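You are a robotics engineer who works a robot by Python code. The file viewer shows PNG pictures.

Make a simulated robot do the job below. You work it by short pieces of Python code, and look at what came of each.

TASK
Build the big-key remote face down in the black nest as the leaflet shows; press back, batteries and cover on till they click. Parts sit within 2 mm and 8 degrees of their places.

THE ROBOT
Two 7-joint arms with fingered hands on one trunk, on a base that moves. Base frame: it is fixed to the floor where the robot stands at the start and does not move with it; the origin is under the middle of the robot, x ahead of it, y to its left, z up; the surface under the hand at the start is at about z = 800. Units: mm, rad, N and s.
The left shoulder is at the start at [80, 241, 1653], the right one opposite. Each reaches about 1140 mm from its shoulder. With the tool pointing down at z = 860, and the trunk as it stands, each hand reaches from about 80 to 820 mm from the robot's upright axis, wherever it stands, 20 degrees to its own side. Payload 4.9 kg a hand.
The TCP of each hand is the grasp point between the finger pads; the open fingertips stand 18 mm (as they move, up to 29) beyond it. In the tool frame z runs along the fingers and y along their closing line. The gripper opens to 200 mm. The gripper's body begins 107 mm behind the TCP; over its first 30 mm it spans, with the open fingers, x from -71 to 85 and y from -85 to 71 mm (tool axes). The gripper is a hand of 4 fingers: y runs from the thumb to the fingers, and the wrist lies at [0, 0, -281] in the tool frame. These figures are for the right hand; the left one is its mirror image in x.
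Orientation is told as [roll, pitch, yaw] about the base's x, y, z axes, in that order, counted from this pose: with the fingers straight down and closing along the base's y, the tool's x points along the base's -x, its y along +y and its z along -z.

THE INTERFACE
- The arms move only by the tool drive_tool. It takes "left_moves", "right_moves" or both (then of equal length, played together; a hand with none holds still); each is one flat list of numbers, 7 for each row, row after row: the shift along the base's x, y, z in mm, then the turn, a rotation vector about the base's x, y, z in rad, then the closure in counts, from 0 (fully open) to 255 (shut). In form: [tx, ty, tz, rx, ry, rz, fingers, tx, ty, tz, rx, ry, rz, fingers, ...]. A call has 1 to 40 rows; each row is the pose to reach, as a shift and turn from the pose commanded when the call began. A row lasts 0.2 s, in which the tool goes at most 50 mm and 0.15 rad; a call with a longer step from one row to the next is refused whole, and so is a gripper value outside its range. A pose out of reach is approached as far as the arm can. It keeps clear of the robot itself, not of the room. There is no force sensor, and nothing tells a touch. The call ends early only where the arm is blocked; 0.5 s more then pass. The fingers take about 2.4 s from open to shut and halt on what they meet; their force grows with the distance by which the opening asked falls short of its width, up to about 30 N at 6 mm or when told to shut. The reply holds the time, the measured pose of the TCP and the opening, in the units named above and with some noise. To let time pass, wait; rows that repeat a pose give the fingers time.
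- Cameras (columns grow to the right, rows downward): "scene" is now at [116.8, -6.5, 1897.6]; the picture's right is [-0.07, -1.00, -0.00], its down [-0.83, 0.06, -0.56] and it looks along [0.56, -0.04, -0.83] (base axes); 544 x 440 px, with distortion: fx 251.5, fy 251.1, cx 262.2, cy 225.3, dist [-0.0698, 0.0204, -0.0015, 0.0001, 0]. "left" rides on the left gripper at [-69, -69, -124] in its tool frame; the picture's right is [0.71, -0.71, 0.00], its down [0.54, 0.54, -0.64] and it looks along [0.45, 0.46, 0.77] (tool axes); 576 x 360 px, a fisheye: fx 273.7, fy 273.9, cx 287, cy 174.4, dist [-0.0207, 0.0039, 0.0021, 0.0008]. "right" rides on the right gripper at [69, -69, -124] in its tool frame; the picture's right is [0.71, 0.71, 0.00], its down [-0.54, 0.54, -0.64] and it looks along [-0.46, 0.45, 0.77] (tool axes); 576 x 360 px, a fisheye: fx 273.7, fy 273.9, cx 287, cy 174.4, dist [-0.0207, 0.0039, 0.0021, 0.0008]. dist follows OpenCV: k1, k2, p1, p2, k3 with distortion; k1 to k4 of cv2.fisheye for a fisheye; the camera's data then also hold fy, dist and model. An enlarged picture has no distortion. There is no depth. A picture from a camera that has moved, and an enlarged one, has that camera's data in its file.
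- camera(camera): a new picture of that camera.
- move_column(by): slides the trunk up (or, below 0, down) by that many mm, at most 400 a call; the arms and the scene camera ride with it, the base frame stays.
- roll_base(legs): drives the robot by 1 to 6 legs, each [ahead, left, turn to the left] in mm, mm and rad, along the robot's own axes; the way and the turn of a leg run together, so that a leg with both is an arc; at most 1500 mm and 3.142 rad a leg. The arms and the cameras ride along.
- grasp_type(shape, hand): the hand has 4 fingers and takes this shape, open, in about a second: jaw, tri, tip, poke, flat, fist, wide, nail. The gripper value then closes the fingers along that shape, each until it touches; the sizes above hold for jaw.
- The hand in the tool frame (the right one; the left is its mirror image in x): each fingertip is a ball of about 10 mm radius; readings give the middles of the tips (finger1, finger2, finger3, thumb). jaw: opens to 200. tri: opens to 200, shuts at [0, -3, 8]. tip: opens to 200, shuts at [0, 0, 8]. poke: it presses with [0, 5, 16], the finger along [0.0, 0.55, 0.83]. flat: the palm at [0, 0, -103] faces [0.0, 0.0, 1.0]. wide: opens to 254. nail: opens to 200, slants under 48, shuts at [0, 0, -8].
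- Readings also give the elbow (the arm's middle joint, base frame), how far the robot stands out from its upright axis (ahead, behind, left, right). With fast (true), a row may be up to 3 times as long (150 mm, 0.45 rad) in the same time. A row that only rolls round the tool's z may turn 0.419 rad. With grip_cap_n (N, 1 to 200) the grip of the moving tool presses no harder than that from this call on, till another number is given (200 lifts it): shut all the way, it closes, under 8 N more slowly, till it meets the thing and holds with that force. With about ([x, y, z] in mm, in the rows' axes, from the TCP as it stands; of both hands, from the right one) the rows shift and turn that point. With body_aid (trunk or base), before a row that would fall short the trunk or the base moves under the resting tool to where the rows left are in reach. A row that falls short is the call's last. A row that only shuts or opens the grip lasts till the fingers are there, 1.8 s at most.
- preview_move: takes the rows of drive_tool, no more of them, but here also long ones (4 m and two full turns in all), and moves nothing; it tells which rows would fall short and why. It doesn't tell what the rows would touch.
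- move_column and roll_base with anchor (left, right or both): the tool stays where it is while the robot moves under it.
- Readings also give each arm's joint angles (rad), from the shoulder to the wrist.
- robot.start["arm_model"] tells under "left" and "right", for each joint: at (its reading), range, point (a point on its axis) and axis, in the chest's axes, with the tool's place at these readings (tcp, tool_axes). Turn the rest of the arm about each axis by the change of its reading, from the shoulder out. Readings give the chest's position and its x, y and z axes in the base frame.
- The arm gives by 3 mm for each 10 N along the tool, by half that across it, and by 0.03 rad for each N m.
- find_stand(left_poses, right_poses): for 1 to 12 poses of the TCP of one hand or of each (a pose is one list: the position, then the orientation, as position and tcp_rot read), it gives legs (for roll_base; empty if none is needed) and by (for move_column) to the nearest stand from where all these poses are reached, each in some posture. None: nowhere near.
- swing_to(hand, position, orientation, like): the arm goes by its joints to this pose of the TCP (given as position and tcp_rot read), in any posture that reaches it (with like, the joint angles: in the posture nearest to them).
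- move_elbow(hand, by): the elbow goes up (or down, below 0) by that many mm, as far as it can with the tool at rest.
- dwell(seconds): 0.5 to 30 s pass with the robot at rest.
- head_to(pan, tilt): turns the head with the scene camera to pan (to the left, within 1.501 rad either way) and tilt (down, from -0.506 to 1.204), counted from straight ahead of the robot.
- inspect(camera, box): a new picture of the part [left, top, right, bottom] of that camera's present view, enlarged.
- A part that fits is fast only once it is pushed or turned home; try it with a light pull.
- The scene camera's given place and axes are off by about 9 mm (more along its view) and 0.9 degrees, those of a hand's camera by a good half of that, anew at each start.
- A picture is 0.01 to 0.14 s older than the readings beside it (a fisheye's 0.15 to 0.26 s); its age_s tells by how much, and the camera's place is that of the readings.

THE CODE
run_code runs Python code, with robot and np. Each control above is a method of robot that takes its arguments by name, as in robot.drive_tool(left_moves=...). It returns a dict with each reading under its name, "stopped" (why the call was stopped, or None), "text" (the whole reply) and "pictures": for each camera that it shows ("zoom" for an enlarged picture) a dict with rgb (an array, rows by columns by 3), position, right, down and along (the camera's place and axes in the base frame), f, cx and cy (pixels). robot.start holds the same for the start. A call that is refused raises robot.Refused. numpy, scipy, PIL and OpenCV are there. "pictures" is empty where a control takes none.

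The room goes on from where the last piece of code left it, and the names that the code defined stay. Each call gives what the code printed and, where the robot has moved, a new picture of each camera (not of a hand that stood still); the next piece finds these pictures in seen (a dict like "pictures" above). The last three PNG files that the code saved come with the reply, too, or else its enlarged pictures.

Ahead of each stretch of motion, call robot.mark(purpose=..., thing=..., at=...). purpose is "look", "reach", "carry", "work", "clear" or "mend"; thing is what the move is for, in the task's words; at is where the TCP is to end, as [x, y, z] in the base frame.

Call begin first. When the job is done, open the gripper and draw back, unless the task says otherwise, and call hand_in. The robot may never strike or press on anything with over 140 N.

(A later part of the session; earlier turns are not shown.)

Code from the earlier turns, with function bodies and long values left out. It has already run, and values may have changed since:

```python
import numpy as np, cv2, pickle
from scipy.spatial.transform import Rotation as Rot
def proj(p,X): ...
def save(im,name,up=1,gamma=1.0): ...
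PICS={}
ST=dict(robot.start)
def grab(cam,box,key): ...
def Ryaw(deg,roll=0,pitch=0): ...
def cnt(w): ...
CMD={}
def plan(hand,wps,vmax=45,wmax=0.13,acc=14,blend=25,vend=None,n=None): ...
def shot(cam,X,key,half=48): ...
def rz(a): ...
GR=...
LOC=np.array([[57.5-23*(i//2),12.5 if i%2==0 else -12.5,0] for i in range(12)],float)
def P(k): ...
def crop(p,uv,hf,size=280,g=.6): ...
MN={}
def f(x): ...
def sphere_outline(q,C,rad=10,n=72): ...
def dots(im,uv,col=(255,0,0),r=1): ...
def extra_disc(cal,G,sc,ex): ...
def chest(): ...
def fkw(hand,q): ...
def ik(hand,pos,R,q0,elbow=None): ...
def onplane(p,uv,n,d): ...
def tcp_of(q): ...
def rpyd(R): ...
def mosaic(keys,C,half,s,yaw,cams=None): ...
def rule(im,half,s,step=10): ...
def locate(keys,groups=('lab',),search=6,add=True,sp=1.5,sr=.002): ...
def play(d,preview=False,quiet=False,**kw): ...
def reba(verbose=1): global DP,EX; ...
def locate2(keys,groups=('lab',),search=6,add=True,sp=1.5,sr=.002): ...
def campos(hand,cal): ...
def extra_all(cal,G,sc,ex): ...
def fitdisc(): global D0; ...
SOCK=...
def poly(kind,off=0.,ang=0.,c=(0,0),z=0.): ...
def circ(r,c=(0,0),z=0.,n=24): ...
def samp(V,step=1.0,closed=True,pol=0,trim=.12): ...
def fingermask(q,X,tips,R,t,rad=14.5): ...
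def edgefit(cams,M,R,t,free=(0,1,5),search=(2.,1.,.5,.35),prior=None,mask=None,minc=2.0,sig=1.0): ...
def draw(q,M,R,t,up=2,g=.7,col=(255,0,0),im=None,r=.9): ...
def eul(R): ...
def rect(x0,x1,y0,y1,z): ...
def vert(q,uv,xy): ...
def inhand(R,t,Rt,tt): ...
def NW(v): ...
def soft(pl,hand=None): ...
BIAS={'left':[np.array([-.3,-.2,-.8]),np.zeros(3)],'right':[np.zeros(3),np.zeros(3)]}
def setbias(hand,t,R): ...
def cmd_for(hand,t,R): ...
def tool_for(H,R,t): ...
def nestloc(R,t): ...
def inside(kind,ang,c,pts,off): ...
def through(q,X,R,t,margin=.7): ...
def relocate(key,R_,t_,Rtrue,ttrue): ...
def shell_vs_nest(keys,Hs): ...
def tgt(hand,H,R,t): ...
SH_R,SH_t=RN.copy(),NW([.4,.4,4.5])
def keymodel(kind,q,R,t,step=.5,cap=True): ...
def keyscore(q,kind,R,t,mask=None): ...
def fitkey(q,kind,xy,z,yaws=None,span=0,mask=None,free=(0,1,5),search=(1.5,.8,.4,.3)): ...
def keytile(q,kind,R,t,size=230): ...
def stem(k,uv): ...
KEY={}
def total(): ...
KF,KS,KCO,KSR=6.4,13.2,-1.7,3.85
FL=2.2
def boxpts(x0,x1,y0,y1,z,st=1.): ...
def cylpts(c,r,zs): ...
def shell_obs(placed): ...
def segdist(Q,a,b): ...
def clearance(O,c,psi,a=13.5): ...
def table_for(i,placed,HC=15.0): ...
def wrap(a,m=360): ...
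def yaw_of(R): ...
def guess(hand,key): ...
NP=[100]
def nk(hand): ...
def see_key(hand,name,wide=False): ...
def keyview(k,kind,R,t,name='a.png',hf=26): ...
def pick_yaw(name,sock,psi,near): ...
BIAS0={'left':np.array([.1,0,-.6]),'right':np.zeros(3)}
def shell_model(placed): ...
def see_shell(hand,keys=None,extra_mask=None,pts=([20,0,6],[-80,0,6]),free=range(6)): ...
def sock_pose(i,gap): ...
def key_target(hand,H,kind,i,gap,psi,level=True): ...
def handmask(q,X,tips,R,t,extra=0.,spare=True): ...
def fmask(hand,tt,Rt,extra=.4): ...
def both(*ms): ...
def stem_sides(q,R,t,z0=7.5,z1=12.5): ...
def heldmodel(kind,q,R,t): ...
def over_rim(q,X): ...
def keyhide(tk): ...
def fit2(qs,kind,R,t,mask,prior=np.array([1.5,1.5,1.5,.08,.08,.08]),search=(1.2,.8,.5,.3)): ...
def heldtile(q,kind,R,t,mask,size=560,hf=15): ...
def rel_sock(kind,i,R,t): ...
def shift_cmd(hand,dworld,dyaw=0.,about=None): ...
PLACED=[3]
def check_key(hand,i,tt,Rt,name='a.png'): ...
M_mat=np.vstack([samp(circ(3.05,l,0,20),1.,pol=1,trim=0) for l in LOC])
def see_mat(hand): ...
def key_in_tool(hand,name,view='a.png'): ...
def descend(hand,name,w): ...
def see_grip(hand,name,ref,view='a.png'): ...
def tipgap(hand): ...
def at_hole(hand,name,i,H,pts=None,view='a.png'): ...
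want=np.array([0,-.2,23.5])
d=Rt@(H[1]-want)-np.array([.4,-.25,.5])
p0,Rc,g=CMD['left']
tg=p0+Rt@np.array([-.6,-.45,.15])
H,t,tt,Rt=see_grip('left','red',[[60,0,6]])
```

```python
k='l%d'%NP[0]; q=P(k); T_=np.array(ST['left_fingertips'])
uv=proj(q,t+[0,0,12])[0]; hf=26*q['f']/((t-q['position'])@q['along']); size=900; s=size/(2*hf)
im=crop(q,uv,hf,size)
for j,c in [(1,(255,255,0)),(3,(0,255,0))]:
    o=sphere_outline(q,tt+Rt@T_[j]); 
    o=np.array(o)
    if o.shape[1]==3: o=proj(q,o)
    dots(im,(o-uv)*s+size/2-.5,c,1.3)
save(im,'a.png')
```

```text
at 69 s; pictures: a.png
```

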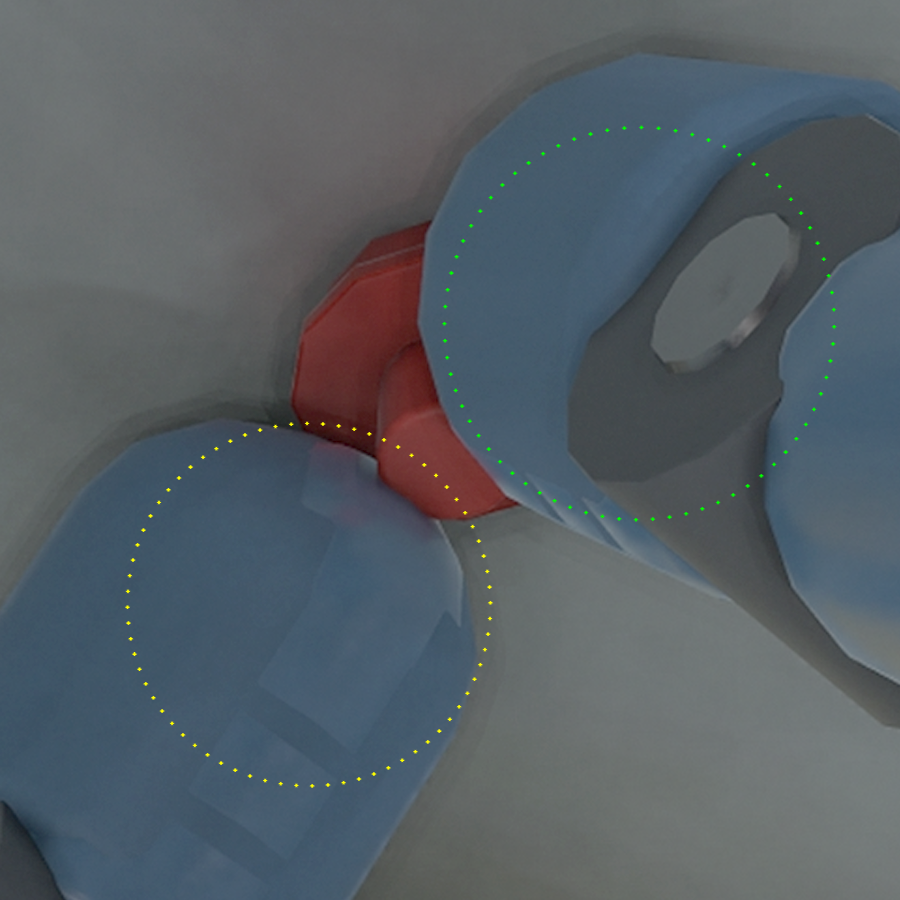

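```python
import time
RAW={hh:robot.camera(camera=hh)['pictures'][hh] for hh in ('left','right')}
def shot2(hand,X,half=48):
    tt_=CMD[hand][0]+BIAS[hand][0]; R_=CMD[hand][1]; m,Rm=MN[hand]; p0=dict(RAW[hand]); p0['position']=tt_+R_@m; p0['right'],p0['down'],p0['along']=(R_@Rm).T
    u,v=proj(p0,X)[0]; Hh,W=p0['rgb'].shape[:2]; u=np.clip(u,half,W-half); v=np.clip(v,20,Hh-half)
    k=nk(hand); grab(hand,[u-half,max(0,v-half),u+half,v+half],k); return k
def at_hole(hand,name,i,H,view='a.png',pts=None):
    t0=time.time(); kind=KEY[name]['kind']; tk0=CMD[hand][0]+BIAS[hand][0]+CMD[hand][1]@H[1]
    k=shot2(hand,tk0+[0,0,7],44); ks=[shot2(hand,NW(p_),85) for p_ in (pts or [[np.clip(LOC[i][0]-25,-50,20),0,6]])]
    ks,tt,Rt=see_shell(hand,keys=ks,extra_mask=keyhide(tk0),pts=[])
    q=P(k); m=both(fmask(hand,tt,Rt),over_rim)
    R,t,inf=fit2([q],kind,Rt@H[0],tt+Rt@H[1],m,prior=np.array([1.5,1.5,1.0,.08,.08,.1]),search=(2,1.2,.8,.5,.3))
    Hn=inhand(R,t,Rt,tt); print(name,inf,'in tool',Hn[1],'was',H[1],'took',round(time.time()-t0,1)); rel_sock(kind,i,R,t); save(heldtile(q,kind,R,t,m,760,18),view)
    return Hn,R,t,tt,Rt,k
def lift_check(hand,cap=1):
    p0,Rc,g=CMD[hand]; play({hand:[(p0+[0,0,z],Rc,255) for z in (2,6,12)]},grip_cap_n=cap,quiet=True); gp=tipgap(hand); print('lifted t',ST['clock'],'gap',round(gp,1)); return gp>22.5
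def carry_plan(hand,pt,Rt_,zc=864,vmax=48):
    p0,Rc,g=CMD[hand]; d=pt-p0; u=np.r_[d[:2]/np.linalg.norm(d[:2]),0]; zc=max(zc,pt[2]+6)
    a=np.r_[p0[:2],zc]+u*15; b=np.r_[pt[:2],zc]
    return soft(plan(hand,[(a,None,255),(b,Rt_,255),(pt,None,255)],vmax=vmax,acc=20,vend=12,blend=22))
Hr=H
pt,Rt_=key_target('left',Hr,'round',0,8,-128,level=False)
robot.mark(purpose='carry',thing='red key',at=[float(x) for x in pt])
if lift_check('left'):
    pl=carry_plan('left',pt,Rt_); print(len(pl))
    play({'left':pl},grip_cap_n=1)
    Hr,R,t,tt,Rt,k=at_hole('left','red',0,Hr)
```

```text
lifted t 70.3 gap 26.2
10
left t 72.6 pos [942.9 197.  847.4] err [-1.1   0.38 -0.62] rpy [   0.     -0.63 -128.11] rerr [-0.24  0.49  0.05] w 5.8 q [-1.347, 0.176, 1.379, 1.676, -0.166, -1.71, -0.719] chestz 1551.8
  tips [[-140.9, -0.3, -8.8], [-0.1, 12.9, 8.3], [141.0, -0.6, -9.7], [0.6, -13.3, 8.3]]
shell seen off by [ 1.95 -1.83  0.46] [-0.2  -0.09  0.06] {'n': 329, 'med': 0.031, 'inl': 0.97}
bias [-2.03  1.76 -0.95] [-0.01  0.46  0.03]
red {'n': 76, 'med': 0.053, 'inl': 0.86} in tool [-0.65 -1.49 19.51] was [ 0.94  1.04 23.8 ] took 3.0
key vs hole: xyz [-2.81  0.56 11.63] yaw -0.7 lean [-2.7  -3.31]
at 73 s; pictures: scene, left, a.png
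```

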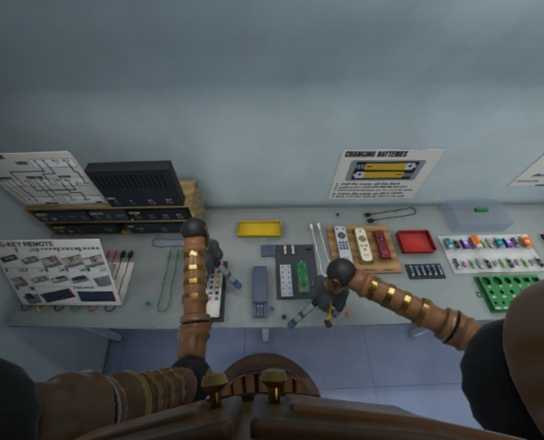

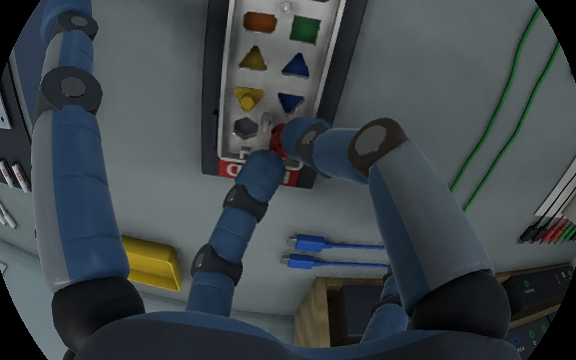

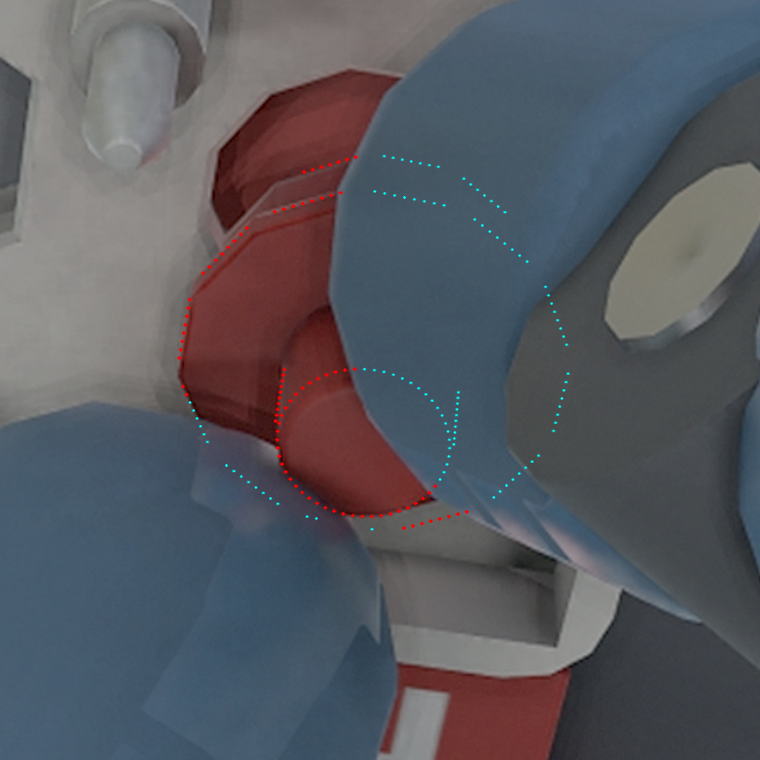

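```python
q=P(k); m=both(fmask('left',tt,Rt),over_rim)
R0_,t0_=Rt@H[0],tt+Rt@H[1]
R,t,inf=fit2([q],'round',R0_,t0_,m,prior=np.array([.5,.5,.3,.05,.05,.08]),search=(.6,.5,.3))
print(inf,inhand(R,t,Rt,tt)[1]); rel_sock('round',0,R,t); rel_sock('round',0,R0_,t0_)
save(np.hstack([heldtile(q,'round',R0_,t0_,m,700,15),heldtile(q,'round',R,t,m,700,15)]),'a.png')
```

```text
{'n': 61, 'med': 0.025, 'inl': 0.9} [ 0.79  0.59 24.03]
key vs hole: xyz [-0.3   0.52  7.09] yaw 0.3 lean [ 2.37 -1.46]
key vs hole: xyz [0.15 0.39 7.32] yaw -0.2 lean [0.25 0.54]
at 73 s; pictures: a.png
```

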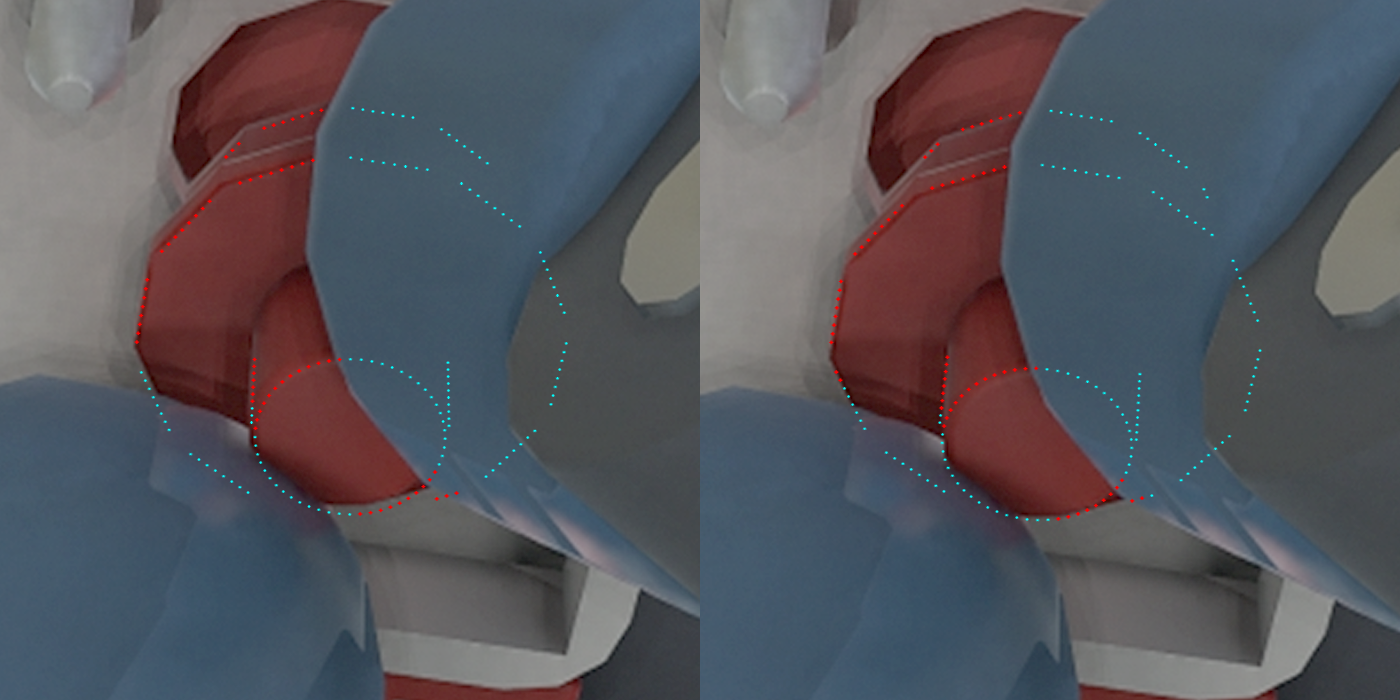

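```python
def lower_release(hand,i,R,t,gap,w=12,dyaw=0.,cap=1):
    Rk,tk=sock_pose(i,gap); d=tk-t; p1,R1=shift_cmd(hand,d,dyaw,about=t-BIAS[hand][0]); p0=CMD[hand][0]
    mid=np.r_[p1[:2],p1[2]+min(4,.6*(p0[2]-p1[2]))]
    pl=soft(plan(hand,[(mid,R1,255),(p1,R1,255)],vmax=6,acc=4,blend=2))
    play({hand:pl},grip_cap_n=cap,quiet=True); gp=tipgap(hand)
    play({hand:[(p1,R1,cnt(w))]},grip_cap_n=200); print('gap before release',round(gp,1),len(pl))
robot.mark(purpose='carry',thing='red key',at=[float(x) for x in CMD['left'][0]-[0,0,7.3]])
lower_release('left',0,R,t,-.3)
PLACED.append(0)
ks,tt,Rt=see_shell('left',pts=[[20,0,6]])
check_key('left',0,tt,Rt)
```

```text
left t 74.7 pos [944.2 195.8 839.7] err [-0.07 -0.28 -0.93] rpy [   0.11   -0.63 -128.11] rerr [-0.32  0.4   0.05] w 12.7 q [-1.347, 0.173, 1.377, 1.66, -0.162, -1.695, -0.714] chestz 1551.8
  tips [[-139.8, 1.0, -7.5], [0.0, 14.7, 7.9], [141.0, -0.6, -9.7], [-0.3, -14.5, 6.9]]
gap before release 25.9 4
shell seen off by [ 2.14 -1.69  0.04] [-0.37  0.04 -0.01] {'n': 280, 'med': 0.039, 'inl': 0.94}
bias [-2.56  1.26 -0.53] [0.1  0.34 0.05]
red {'n': 51, 'med': 0.101, 'inl': 0.61}
key vs hole: xyz [-0.5   0.55 -5.  ] yaw -2.8 lean [0. 0.]
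at 75 s; pictures: scene, left, a.png
```

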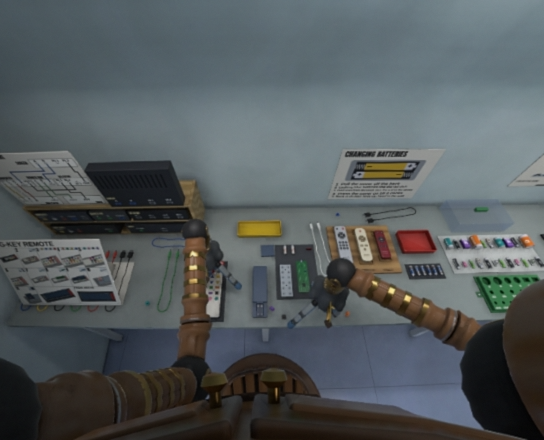

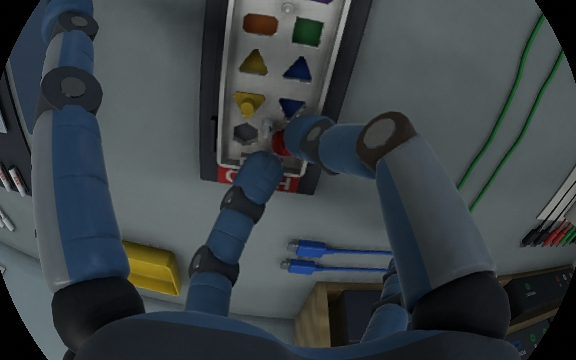

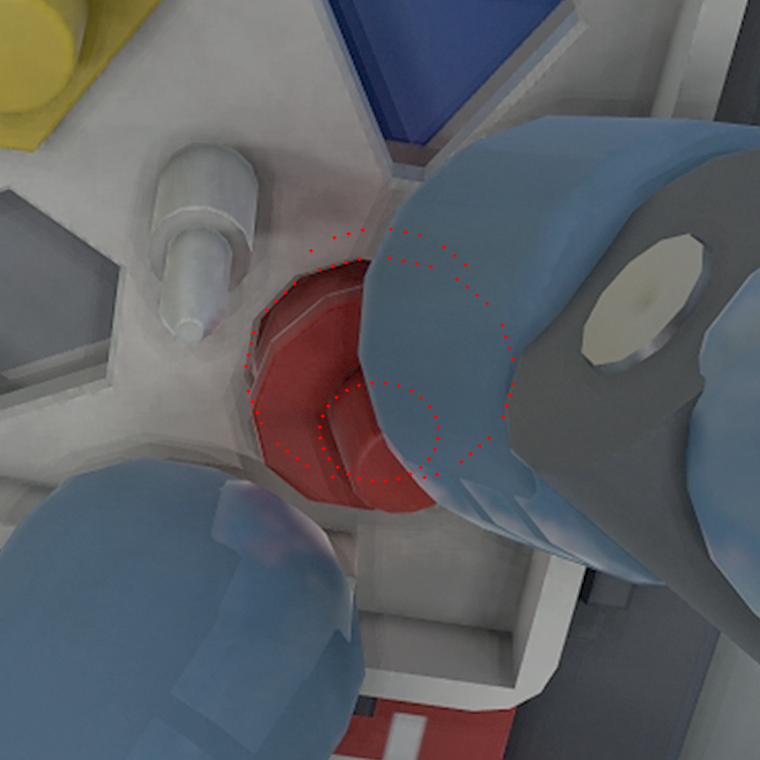

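```python
k=shot2('left',sock_pose(0,0)[1]+[0,0,6],44); q=P(k)
Rk,tk=sock_pose(0,-2)
m=both(fmask('left',tt,Rt),over_rim)
best=[]
for lx in (-15,0,15):
  for ly in (-15,0,15):
    R1=Rot.from_rotvec(np.radians([lx,ly,0])).as_matrix()@Rk
    R,t,inf=fit2([q],'round',R1,tk,m,prior=np.array([1,1,2,.3,.3,.1]),search=(1.5,1,.6,.3)); best.append((inf['n']*inf['inl'],R,t,inf))
_,R,t,inf=max(best,key=lambda x:x[0]); print(inf); rel_sock('round',0,R,t)
save(np.hstack([crop(q,proj(q,t+[0,0,7])[0],18*q['f']/((t-q['position'])@q['along']),700),heldtile(q,'round',R,t,m,700,18)]),'a.png'); print(ST['clock'])
```

```text
{'n': 92, 'med': 0.058, 'inl': 0.76}
key vs hole: xyz [-0.32 -0.71 -2.41] yaw -8.1 lean [ 3.17 15.17]
74.7
at 75 s; pictures: a.png
```

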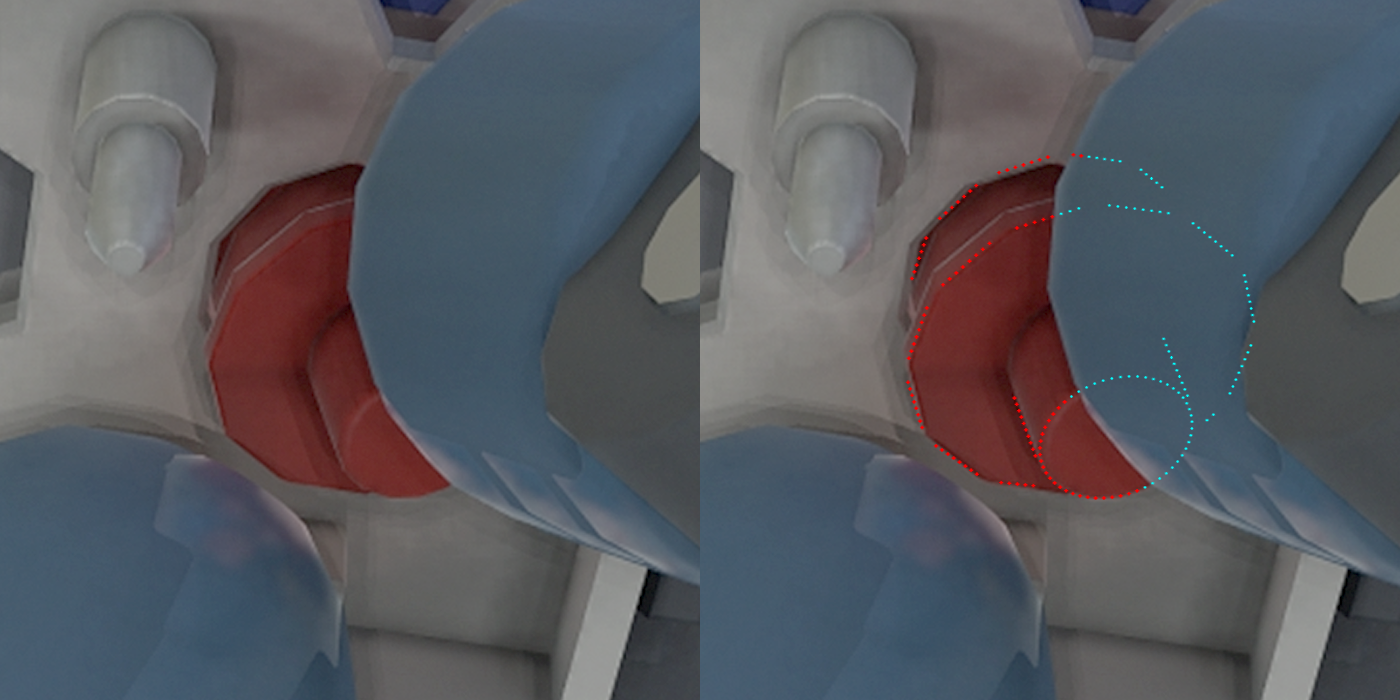

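```python
PC={'left':np.array([.8,.7,8.]),'right':np.array([0.,0.,8.])}
def pinch_cmd(hand,Xshell,R=None):
    R=CMD[hand][1] if R is None else R
    return SH_t+SH_R@np.array(Xshell,float)-R@PC[hand]-BIAS[hand][0]
p0,Rc,g=CMD['left']
print('pinch now in shell',SH_R.T@(p0+BIAS['left'][0]+Rc@PC['left']-SH_t),LOC[0])
c=LOC[0]
a=pinch_cmd('left',c+[.2,.6,25]); b=pinch_cmd('left',c+[.2,1.0,21.5]); e=pinch_cmd('left',c+[.2,1.4,18.6])
print(a-p0,b-p0,e-p0)
robot.mark(purpose='mend',thing='red key',at=[float(x) for x in e])
w=cnt(1.5)
play({'left':[(p0+[0,0,3],Rc,g),(a,Rc,cnt(8)),(a,Rc,w),(b,Rc,w),((b+e)/2,Rc,w),(e,Rc,w),(e,Rc,w),(e+[0,0,3],Rc,w),(e+[0,0,9],Rc,cnt(8)),(e+[0,0,14],Rc,cnt(14)),(e+[0,0,15],Rc,cnt(16))]},grip_cap_n=200)
ks,tt,Rt=see_shell('left',pts=[[20,0,6]])
check_key('left',0,tt,Rt)
```

```text
pinch now in shell [57.25 12.01 18.36] [57.5 12.5  0. ]
[0.51 1.07 6.64] [0.53 1.47 3.14] [0.55 1.87 0.24]
left t 78.7 pos [944.3 195.8 854.2] err [-0.53 -2.14 -1.67] rpy [   0.     -0.52 -128.11] rerr [-0.15  0.42  0.05] w 16.3 q [-1.333, 0.175, 1.361, 1.693, -0.164, -1.73, -0.717] chestz 1551.8
  tips [[-146.1, 0.6, -13.2], [0.5, 18.2, 8.0], [146.2, 0.1, -13.4], [0.6, -18.7, 8.5]]
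shell seen off by [ 1.57 -1.52 -0.55] [-0.13 -0.04  0.03] {'n': 307, 'med': 0.038, 'inl': 0.96}
bias [-1.74  0.61 -0.08] [0.05 0.41 0.02]
red {'n': 66, 'med': 0.129, 'inl': 0.56}
key vs hole: xyz [-0.27  0.43 -5.  ] yaw -0.9 lean [0. 0.]
at 79 s; pictures: scene, left, a.png
```

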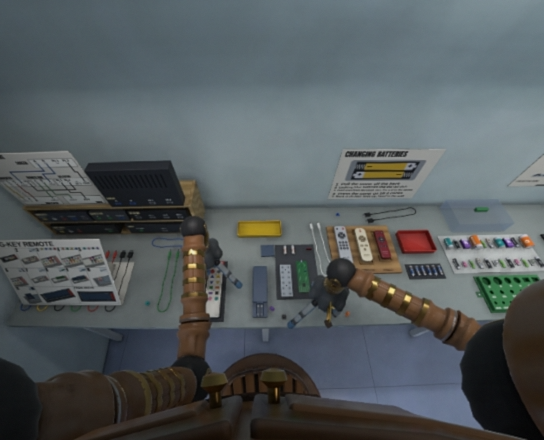

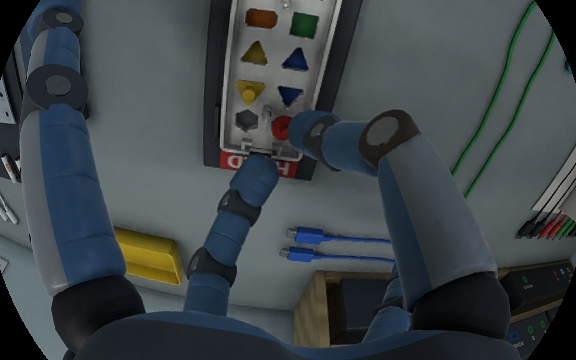

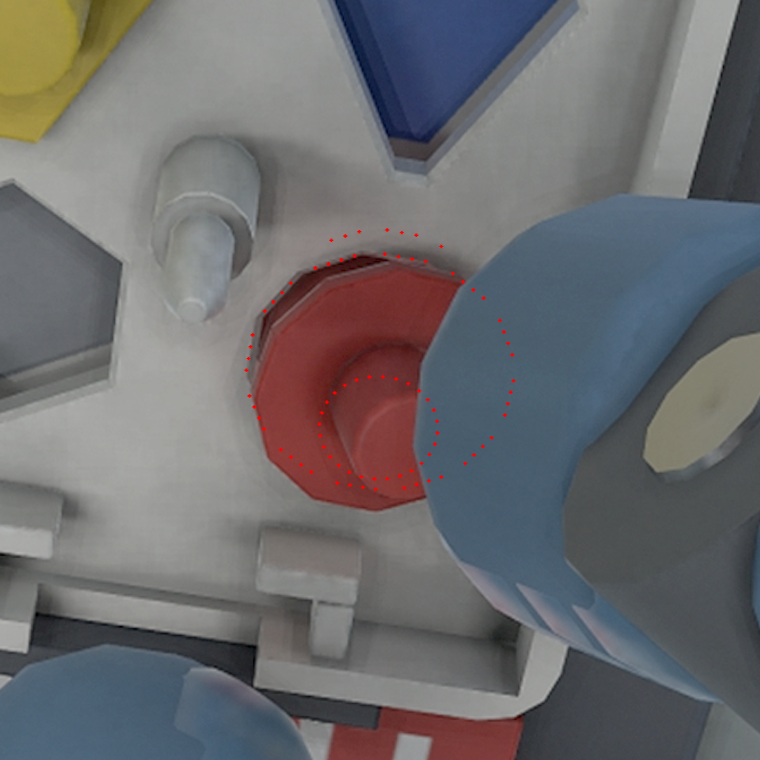

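```python
def fit_tilted(hand,i,tt,Rt,k=None,view='a.png',leans=(-15,0,15),gaps=(-2.5,)):
    k=k or shot2(hand,sock_pose(i,0)[1]+[0,0,6],40); q=P(k); kind=SOCK[i][0]
    m=both(fmask(hand,tt,Rt),over_rim); best=[]
    def mm(q,X): return m(q,X)&(((X-SH_t)@SH_R)[:,2]>FL+.3)
    for gp in gaps:
      Rk,tk=sock_pose(i,gp)
      for lx in leans:
        for ly in leans:
          for dy in (-8,0,8):
            R1=Rot.from_rotvec(np.radians([lx,ly,0])).as_matrix()@Rk@rz(np.radians(dy))
            try: R,t,inf=fit2([q],kind,R1,tk,mm,prior=np.array([1,1,2,.3,.3,.2]),search=(1.5,1,.6,.3)); best.append((inf['n']*inf['inl'],R,t,inf))
            except Exception as e: pass
    best.sort(key=lambda x:-x[0])
    for b in best[:3]: print(b[3],end=' '); rel_sock(kind,i,b[1],b[2])
    _,R,t,inf=best[0]; uv=proj(q,t+[0,0,7])[0]; hf=16*q['f']/((t-q['position'])@q['along']); s=700/(2*hf)
    im=crop(q,uv,hf,700); hole=SH_t+samp(poly(kind,-1.1,SOCK[i][1],LOC[i],FL),.6)[:,:3]@SH_R.T
    im2=dots(heldtile(q,kind,R,t,mm,700,16),(proj(q,hole)-uv)*s+349.5,(255,255,0),1)
    save(np.hstack([im,im2]),view); return R,t,k
R,t,k=fit_tilted('left',0,tt,Rt)
```

```text
{'n': 110, 'med': 0.066, 'inl': 0.83} key vs hole: xyz [-5.94 -0.82  6.9 ] yaw -7.7 lean [-1.36 11.53]
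{'n': 109, 'med': 0.066, 'inl': 0.79} key vs hole: xyz [-4.33 -0.58  4.39] yaw -8.1 lean [-2.51 10.68]
{'n': 93, 'med': 0.044, 'inl': 0.83} key vs hole: xyz [ 2.17 -0.26 -4.35] yaw -3.5 lean [-19.36   5.06]
at 79 s; pictures: a.png
```

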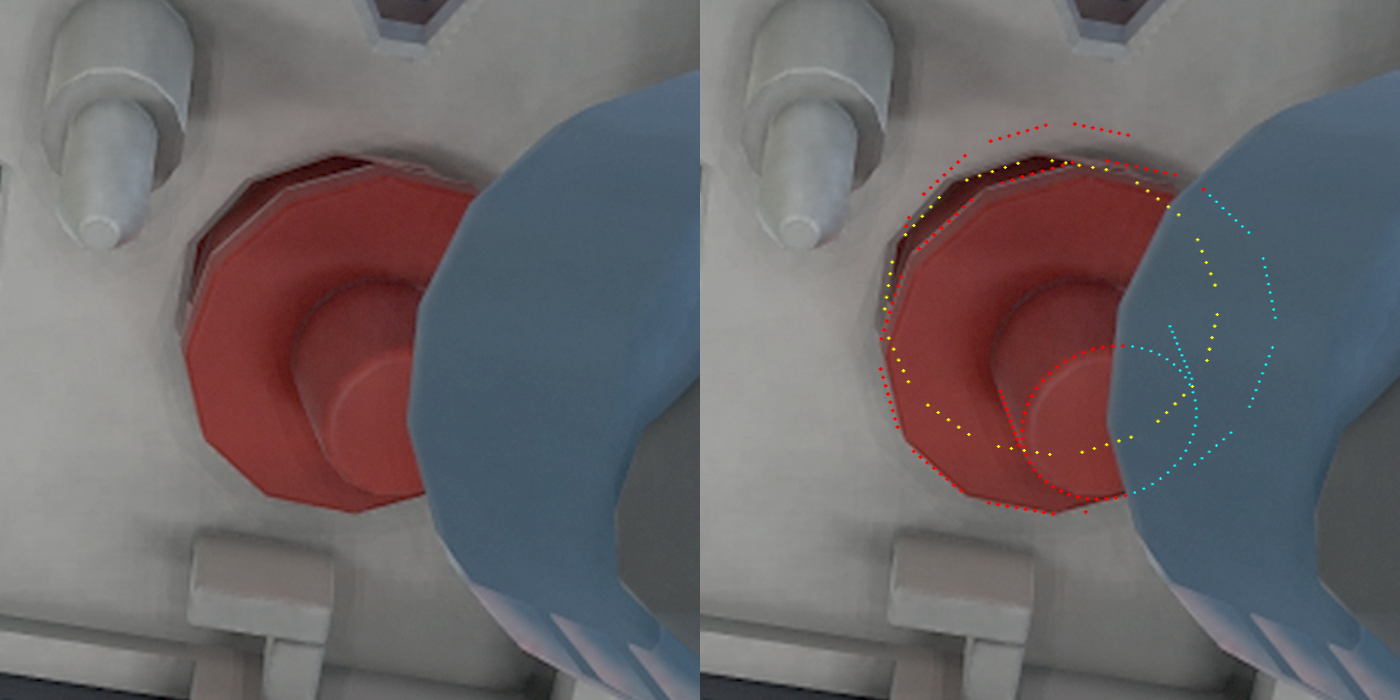

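```python
def stem_base(q,R,t):
    o=R.T@(q['position']-t); C=samp(circ(4.0,z=6.4,n=28),.4,trim=0); return C[(C[:,:2]@o[:2])>0]
def fit_in_hole(hand,i,tt,Rt,k=None,view='a.png',leans=(-12,0,12),dys=(-8,0,8)):
    k=k or shot2(hand,sock_pose(i,0)[1]+[0,0,6],40); q=P(k); kind=SOCK[i][0]; m=both(fmask(hand,tt,Rt),over_rim); best=[]
    for lx in leans:
      for ly in leans:
        for dy in dys:
            gp=-5+9*np.radians(np.hypot(lx,ly)); Rk,tk=sock_pose(i,gp); D=Rot.from_rotvec(np.radians([lx,ly,0])).as_matrix(); R=D@Rk@rz(np.radians(dy)); t=tk+[0,0,-gp]-D@[0,0,-gp]
            M=np.vstack([keymodel(kind,q,R,t,.4,cap=False),stem_sides(q,R,t),stem_base(q,R,t)])
            try: R,t,inf=edgefit([q],M,R,t,free=range(6),search=(1.2,.8,.5,.3),prior=np.array([.1,.1,.2,.1,.1,.1]),mask=m,minc=.8); best.append((inf['n']*inf['inl'],R,t,inf,M))
            except Exception as e: pass
    best.sort(key=lambda x:-x[0])
    for b in best[:3]: print(b[3],end=' '); rel_sock(kind,i,b[1],b[2])
    _,R,t,inf,M=best[0]; uv=proj(q,t+[0,0,7])[0]; hf=16*q['f']/((t-q['position'])@q['along']); s=700/(2*hf)
    im=crop(q,uv,hf,700); hole=SH_t+samp(poly(kind,-.6,SOCK[i][1],LOC[i],FL),.6)[:,:3]@SH_R.T; f=lambda X:(proj(q,X)-uv)*s+349.5
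    im2=dots(dots(im.copy(),f(t+M[:,:3]@R.T),(255,0,0),1.2),f(hole),(255,255,0),1); dots(im2,f(t+samp(poly(kind,KCO,z=0),.5)[:,:3]@R.T),(0,255,255),.8)
    save(np.hstack([im,im2]),view); return R,t,k
R,t,k=fit_in_hole('left',0,tt,Rt,k)
```

```text
{'n': 119, 'med': 0.015, 'inl': 0.9} key vs hole: xyz [ 0.04 -0.44 -2.62] yaw -9.7 lean [-2.15 13.12]
{'n': 121, 'med': 0.02, 'inl': 0.88} key vs hole: xyz [-0.23 -0.45 -2.18] yaw -10.8 lean [-2.02 13.08]
{'n': 146, 'med': 0.059, 'inl': 0.71} key vs hole: xyz [  7.41   1.19 -12.71] yaw -2.7 lean [-18.98  -5.31]
at 79 s; pictures: a.png
```

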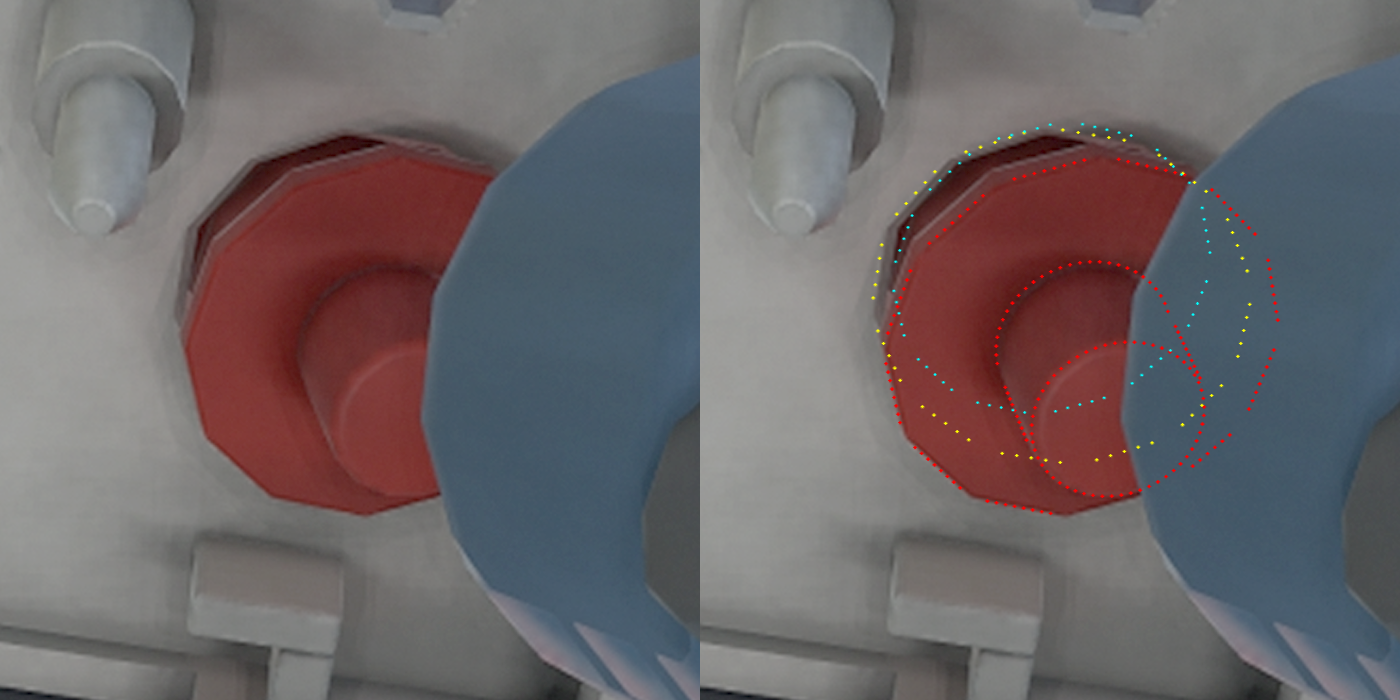

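```python
def tip_cmd(hand,Xshell,off,R=None):
    R=CMD[hand][1] if R is None else R
    return SH_t+SH_R@np.array(Xshell,float)-R@np.array(off,float)-BIAS[hand][0]
p0,Rc,g=CMD['left']; c=LOC[0]; off=[.6,19.3,8]
BIAS['left'][0]=np.array([-2.3,1.2,-.5])
a=tip_cmd('left',c+[-.3,2.7,28],off); b=tip_cmd('left',c+[-.3,2.7,23.2],off); e=tip_cmd('left',c+[0,1.2,19.7],off)
print(a-p0,b-p0,e-p0)
robot.mark(purpose='mend',thing='red key',at=[float(x) for x in e])
pl=plan('left',[(a,Rc,g),(b,Rc,g)],vmax=9,acc=5,blend=3)+[(b+(e-b)*f,Rc,g) for f in (.4,.75,1,1)]
play({'left':pl},grip_cap_n=200)
ks,tt,Rt=see_shell('left',pts=[[20,0,6]])
k=shot2('left',sock_pose(0,0)[1]+[0,0,6],44); save(PICS[k]['rgb'],'b.png',gamma=.7)
```

```text
[-15.19  13.04  -5.7 ] [-15.19  13.04 -10.5 ] [-14.97  11.53 -14.  ]
left t 80.8 pos [928.8 209.6 843.2] err [-1.05  0.13  1.34] rpy [   0.11   -0.17 -128.11] rerr [0.05 0.11 0.05] w 15.1 q [-1.48, 0.066, 1.435, 1.703, -0.061, -1.712, -0.63] chestz 1552.6
  tips [[-146.1, 0.6, -13.2], [-0.3, 14.7, 6.5], [146.2, 0.1, -13.4], [0.6, -18.7, 8.5]]
shell seen off by [ 2.11 -2.16 -0.86] [-0.12 -0.05 -0.06] {'n': 316, 'med': 0.034, 'inl': 0.94}
bias [-2.49  2.07  0.97] [0.16 0.2  0.11]
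at 81 s; pictures: scene, left, b.png
```

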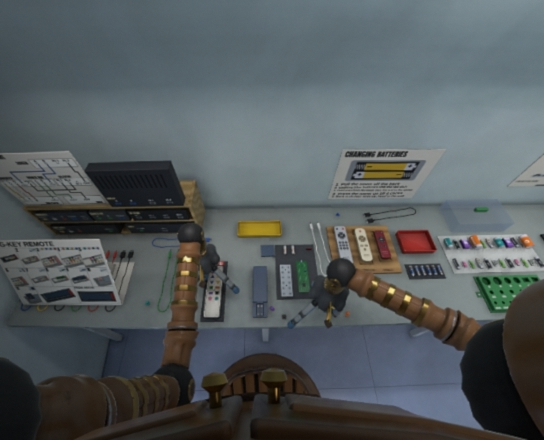

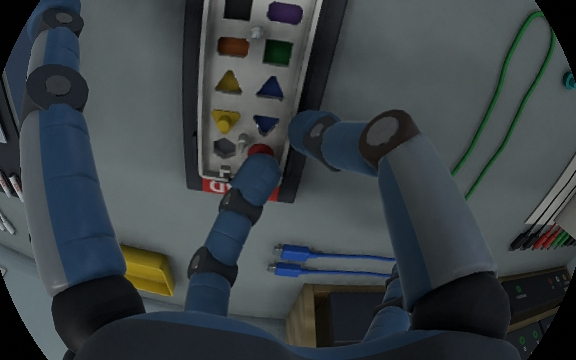

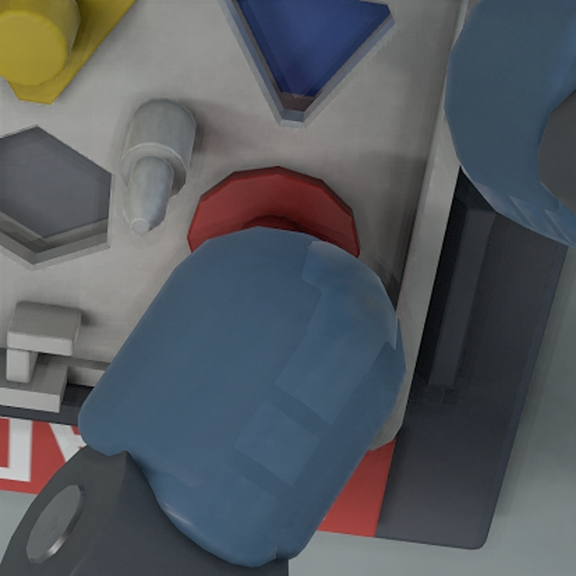

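```python
q=P(k); Rk,tk=sock_pose(0,-5); fm_=fmask('left',tt,Rt)
for dy in (-10,0,10):
    R1=Rk@rz(np.radians(dy)); R,t,inf=edgefit([q],keymodel('round',q,R1,tk,.3,cap=False),R1,tk,free=(0,1,5),search=(1,.6,.3),mask=fm_,minc=1); print(inf); rel_sock('round',0,R,t)
print({k_:v for k_,v in ST.items() if 'elbow' in k_})
ks_=nk('scene'); shot('scene',[850,520,880],ks_,75); save(PICS[ks_]['rgb'],'a.png',up=2,gamma=.8)
print({n:(K['t'],K['yaw'],K['kind']) for n,K in KEY.items()})
```

```text
{'n': 46, 'med': 0.085, 'inl': 0.72}
key vs hole: xyz [ 0.17 -1.08 -5.  ] yaw 12.0 lean [0. 0.]
{'n': 45, 'med': 0.068, 'inl': 0.93}
key vs hole: xyz [ 0.14 -1.25 -5.  ] yaw -7.8 lean [0. 0.]
{'n': 44, 'med': 0.082, 'inl': 0.73}
key vs hole: xyz [ 0.19 -1.08 -5.  ] yaw 10.1 lean [0. 0.]
{'left_elbow': [514.7, 227.0, 1106.5], 'right_elbow': [494.7, -527.2, 1222.4]}
{'yellowL': (array([910.53, 269.44, 799.45]), np.float64(82.86322917746573), 'tri'), 'grey': (array([ 799.65, -273.91,  799.45]), np.float64(18.72209420503021), 'hex'), 'yellowR': (array([ 761.18, -267.16,  799.45]), np.float64(1.9065572958031503), 'tri'), 'blueN': (array([ 767.87, -223.61,  799.45]), np.float64(8.016374671869409), 'tri'), 'orange': (array([ 733.06, -321.82,  799.45]), np.float64(50.46357684593112), 'obl'), 'purple': (array([775.58, -35.95, 799.45]), np.float64(135.2124630185594), 'obl'), 'black': (array([740.48, -78.55, 799.45]), np.float64(84.52024815298037), 'sq'), 'red': (array([1047.13,   32.12,  799.45]), 3.0, 'round'), 'teal': (array([827.48, 458.96, 799.45]), np.float64(16.02523763211728), 'round'), 'pink': (array([ 709.21, -551.24,  799.45]), np.float64(64.65754985006606), 'pent'), 'green': (array([ 789.34, -546.07,  799.45]), np.float64(0.6962528375751185), 'sq'), 'blueF': (array([1206.48, -395.37,  799.45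]), np.float64(109.07213230299868), 'tri')}
at 81 s; pictures: a.png
```

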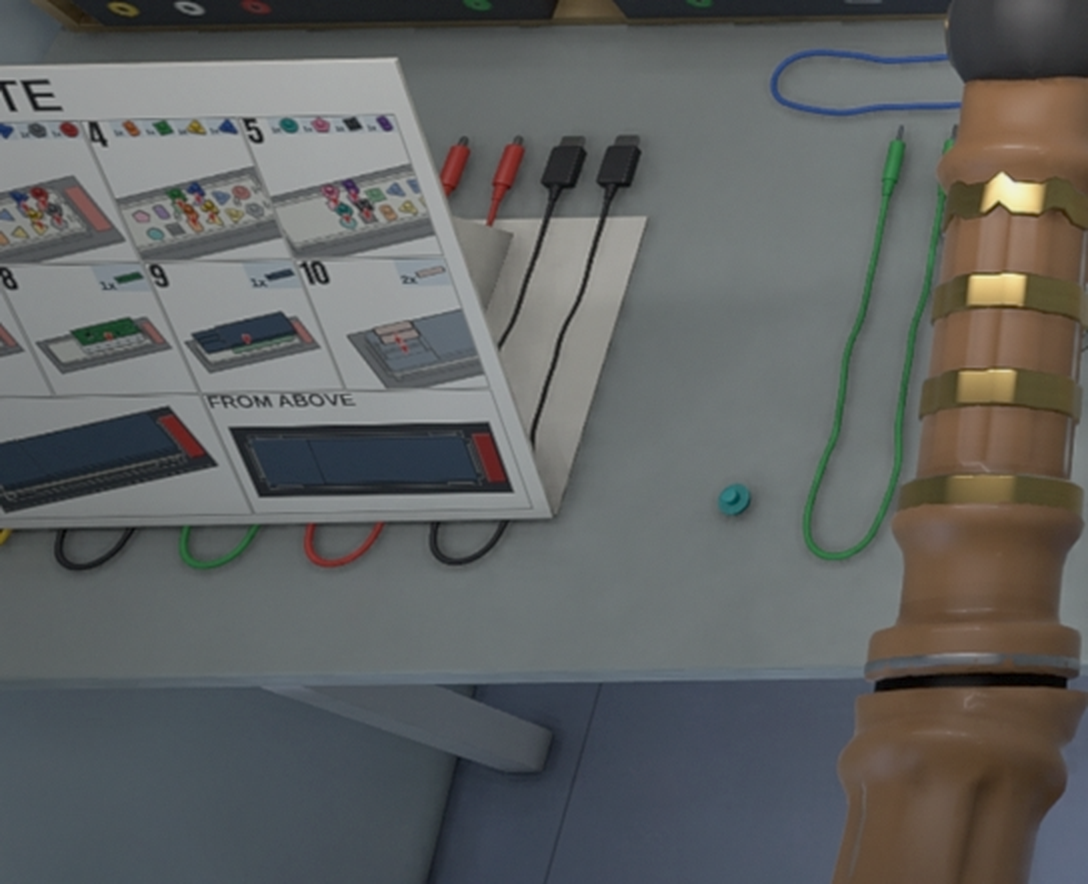

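```python
HC=15.6
p0,Rc,g=CMD['left']; BIAS['left'][0]=np.array([-2.3,1.2,-.5])
tl,Rl=cmd_for('left',KEY['teal']['t']+[0,0,56],Ryaw(-165))
plL=soft(plan('left',[(p0+[0,0,34],Rc,g),(np.r_[tl[:2],874],Rl,g),(tl,Rl,g)],vmax=42,acc=14,blend=25))
plR,tg=descend('right','blueN',18)
print(len(plL),len(plR),tg)
print(play({'left':plL,'right':plR},preview=True))
```

```text
12 6 [ 770.07 -226.73  824.9 ]
every row is in reach
left fingertips at the last pose, as now bent (base frame): [[688.0, 420.0, 868.0], [833.0, 442.0, 848.0], [970.0, 495.0, 868.0], [824.0, 475.0, 847.0]]
right fingertips at the last pose, as now bent (base frame): [[698.0, -99.0, 837.0], [786.0, -216.0, 816.0], [841.0, -353.0, 837.0], [754.0, -234.0, 816.0]]
at 81 s; pictures: scene
```

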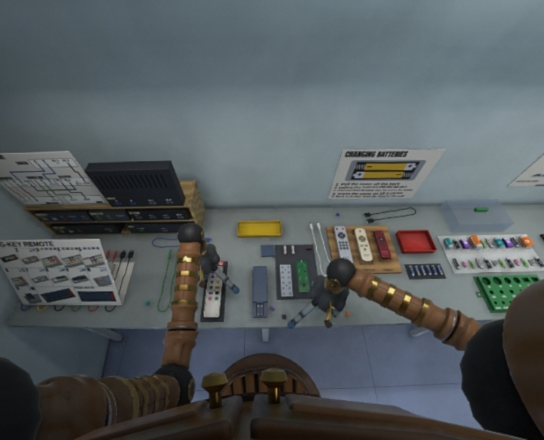

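```python
robot.mark(purpose='reach',thing='blue key (right hand); left hand clears to the teal key',at=[float(x) for x in tg])
plR2=[tuple(CMD['right'])]*(len(plL)-len(plR)-1)+plR
play({'left':plL,'right':plR2},grip_cap_n=200)
H,t,tt,Rt=see_grip('right','blueN','mat')
```

```text
left t 84.5 pos [829.8 455.9 854. ] err [ 0.02 -1.86 -1.95] rpy [   0.29    0.11 -165.18] rerr [-0.09  0.02 -0.08] w 16.1 q [-1.22, -0.632, 1.121, 1.852, 0.565, -1.545, -1.141] chestz 1552.5
  tips [[-146.1, 0.6, -13.2], [-0.3, 17.5, 7.9], [146.2, 0.1, -13.4], [0.6, -18.7, 8.5]]
right t 84.5 pos [ 769.6 -225.8  822.4] err [-0.47  0.93 -2.5 ] rpy [ -0.06   0.17 -60.5 ] rerr [ 0.12  0.13 -0.04] w 17.3 q [1.58, 0.791, -2.386, 1.995, 0.52, -1.386, 0.36] chestz 1552.5
  tips [[145.5, -0.5, -13.1], [1.1, 19.1, 7.7], [-145.4, -0.3, -13.4], [-0.6, -18.1, 8.5]]
mat seen off by [-1.98  0.29  2.32] [ 0.   -0.01  0.34] {'n': 64, 'med': 0.223, 'inl': 0.39}
bias [ 1.01  1.12 -2.9 ] [ 0.12  0.15 -0.39]
blueN [ 769.82 -225.99  799.45] 7.0 {'n': 85, 'med': 0.049, 'inl': 0.8, 'score': 4.04} in tool [ 0.21 -1.26 22.55] | by size [-0.79 -0.02 24.98]
at 84 s; pictures: scene, right, left, a.png
```

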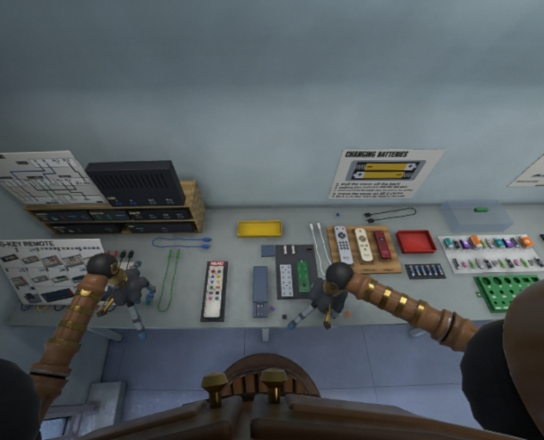

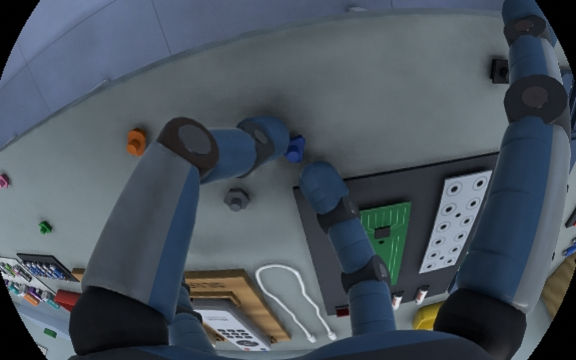

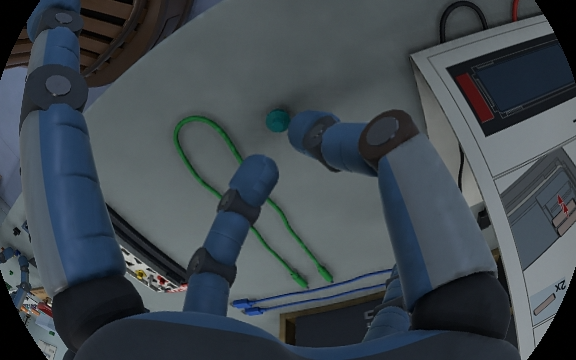

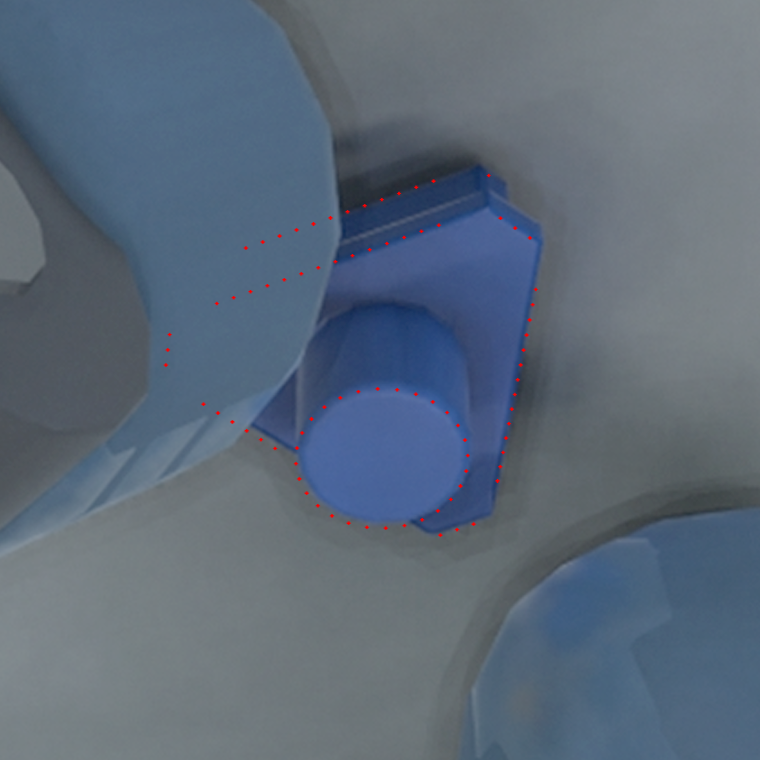

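```python
print(BIAS0, M_mat.shape)
def see_mat(hand,view=None):
    k=shot2(hand,GR['mat']['C'],70); tt,Rt=guess(hand,k); Rm=rz(GR['mat']['yaw']); best=None; fm_=fmask(hand,tt,Rt,2); q=P(k)
    for dx in (-3,0,3):
        for dy in (-3,0,3):
            R1,t1,i=edgefit([q],M_mat,Rm,GR['mat']['C']+[dx,dy,0],free=(0,1),search=(2,1),mask=fm_,minc=3)
            R1,t1,i=edgefit([q],M_mat,R1,t1,free=range(6),search=(1,.6,.4),prior=np.array([3,3,3,.001,.001,.003]),mask=fm_,minc=3)
            if best is None or i['n']*i['inl']>best[2]['n']*best[2]['inl']: best=(R1,t1,i)
    R1,t1,i=best
    if view: save(draw(q,M_mat,R1,t1),view)
    print('mat seen off by',t1-GR['mat']['C'],eul(R1@Rm.T),i); tt,Rt=relocate(k,R1,t1,Rm,GR['mat']['C']); setbias(hand,tt,Rt); return k,tt,Rt
k,tt,Rt=see_mat('right','b.png')
H,t,tt,Rt=see_grip('right','blueN','mat')
```

```text
{'left': array([ 0.1,  0. , -0.6]), 'right': array([0., 0., 0.])} (240, 7)
mat seen off by [ 1.79 -2.84  0.74] [-0.   -0.    0.06] {'n': 120, 'med': 0.035, 'inl': 1.0}
bias [-2.16  3.69 -1.36] [ 0.13  0.14 -0.11]
mat seen off by [ 1.73 -2.87  0.74] [-0.    0.    0.06] {'n': 120, 'med': 0.033, 'inl': 1.0}
bias [-2.1   3.72 -1.35] [ 0.13  0.14 -0.11]
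blueN [ 767.69 -223.55  799.45] 7.5 {'n': 86, 'med': 0.033, 'inl': 0.94, 'score': 4.34} in tool [-0.41 -0.48 24.1 ] | by size [-0.77 -0.05 24.94]
at 84 s; pictures: b.png, a.png
```

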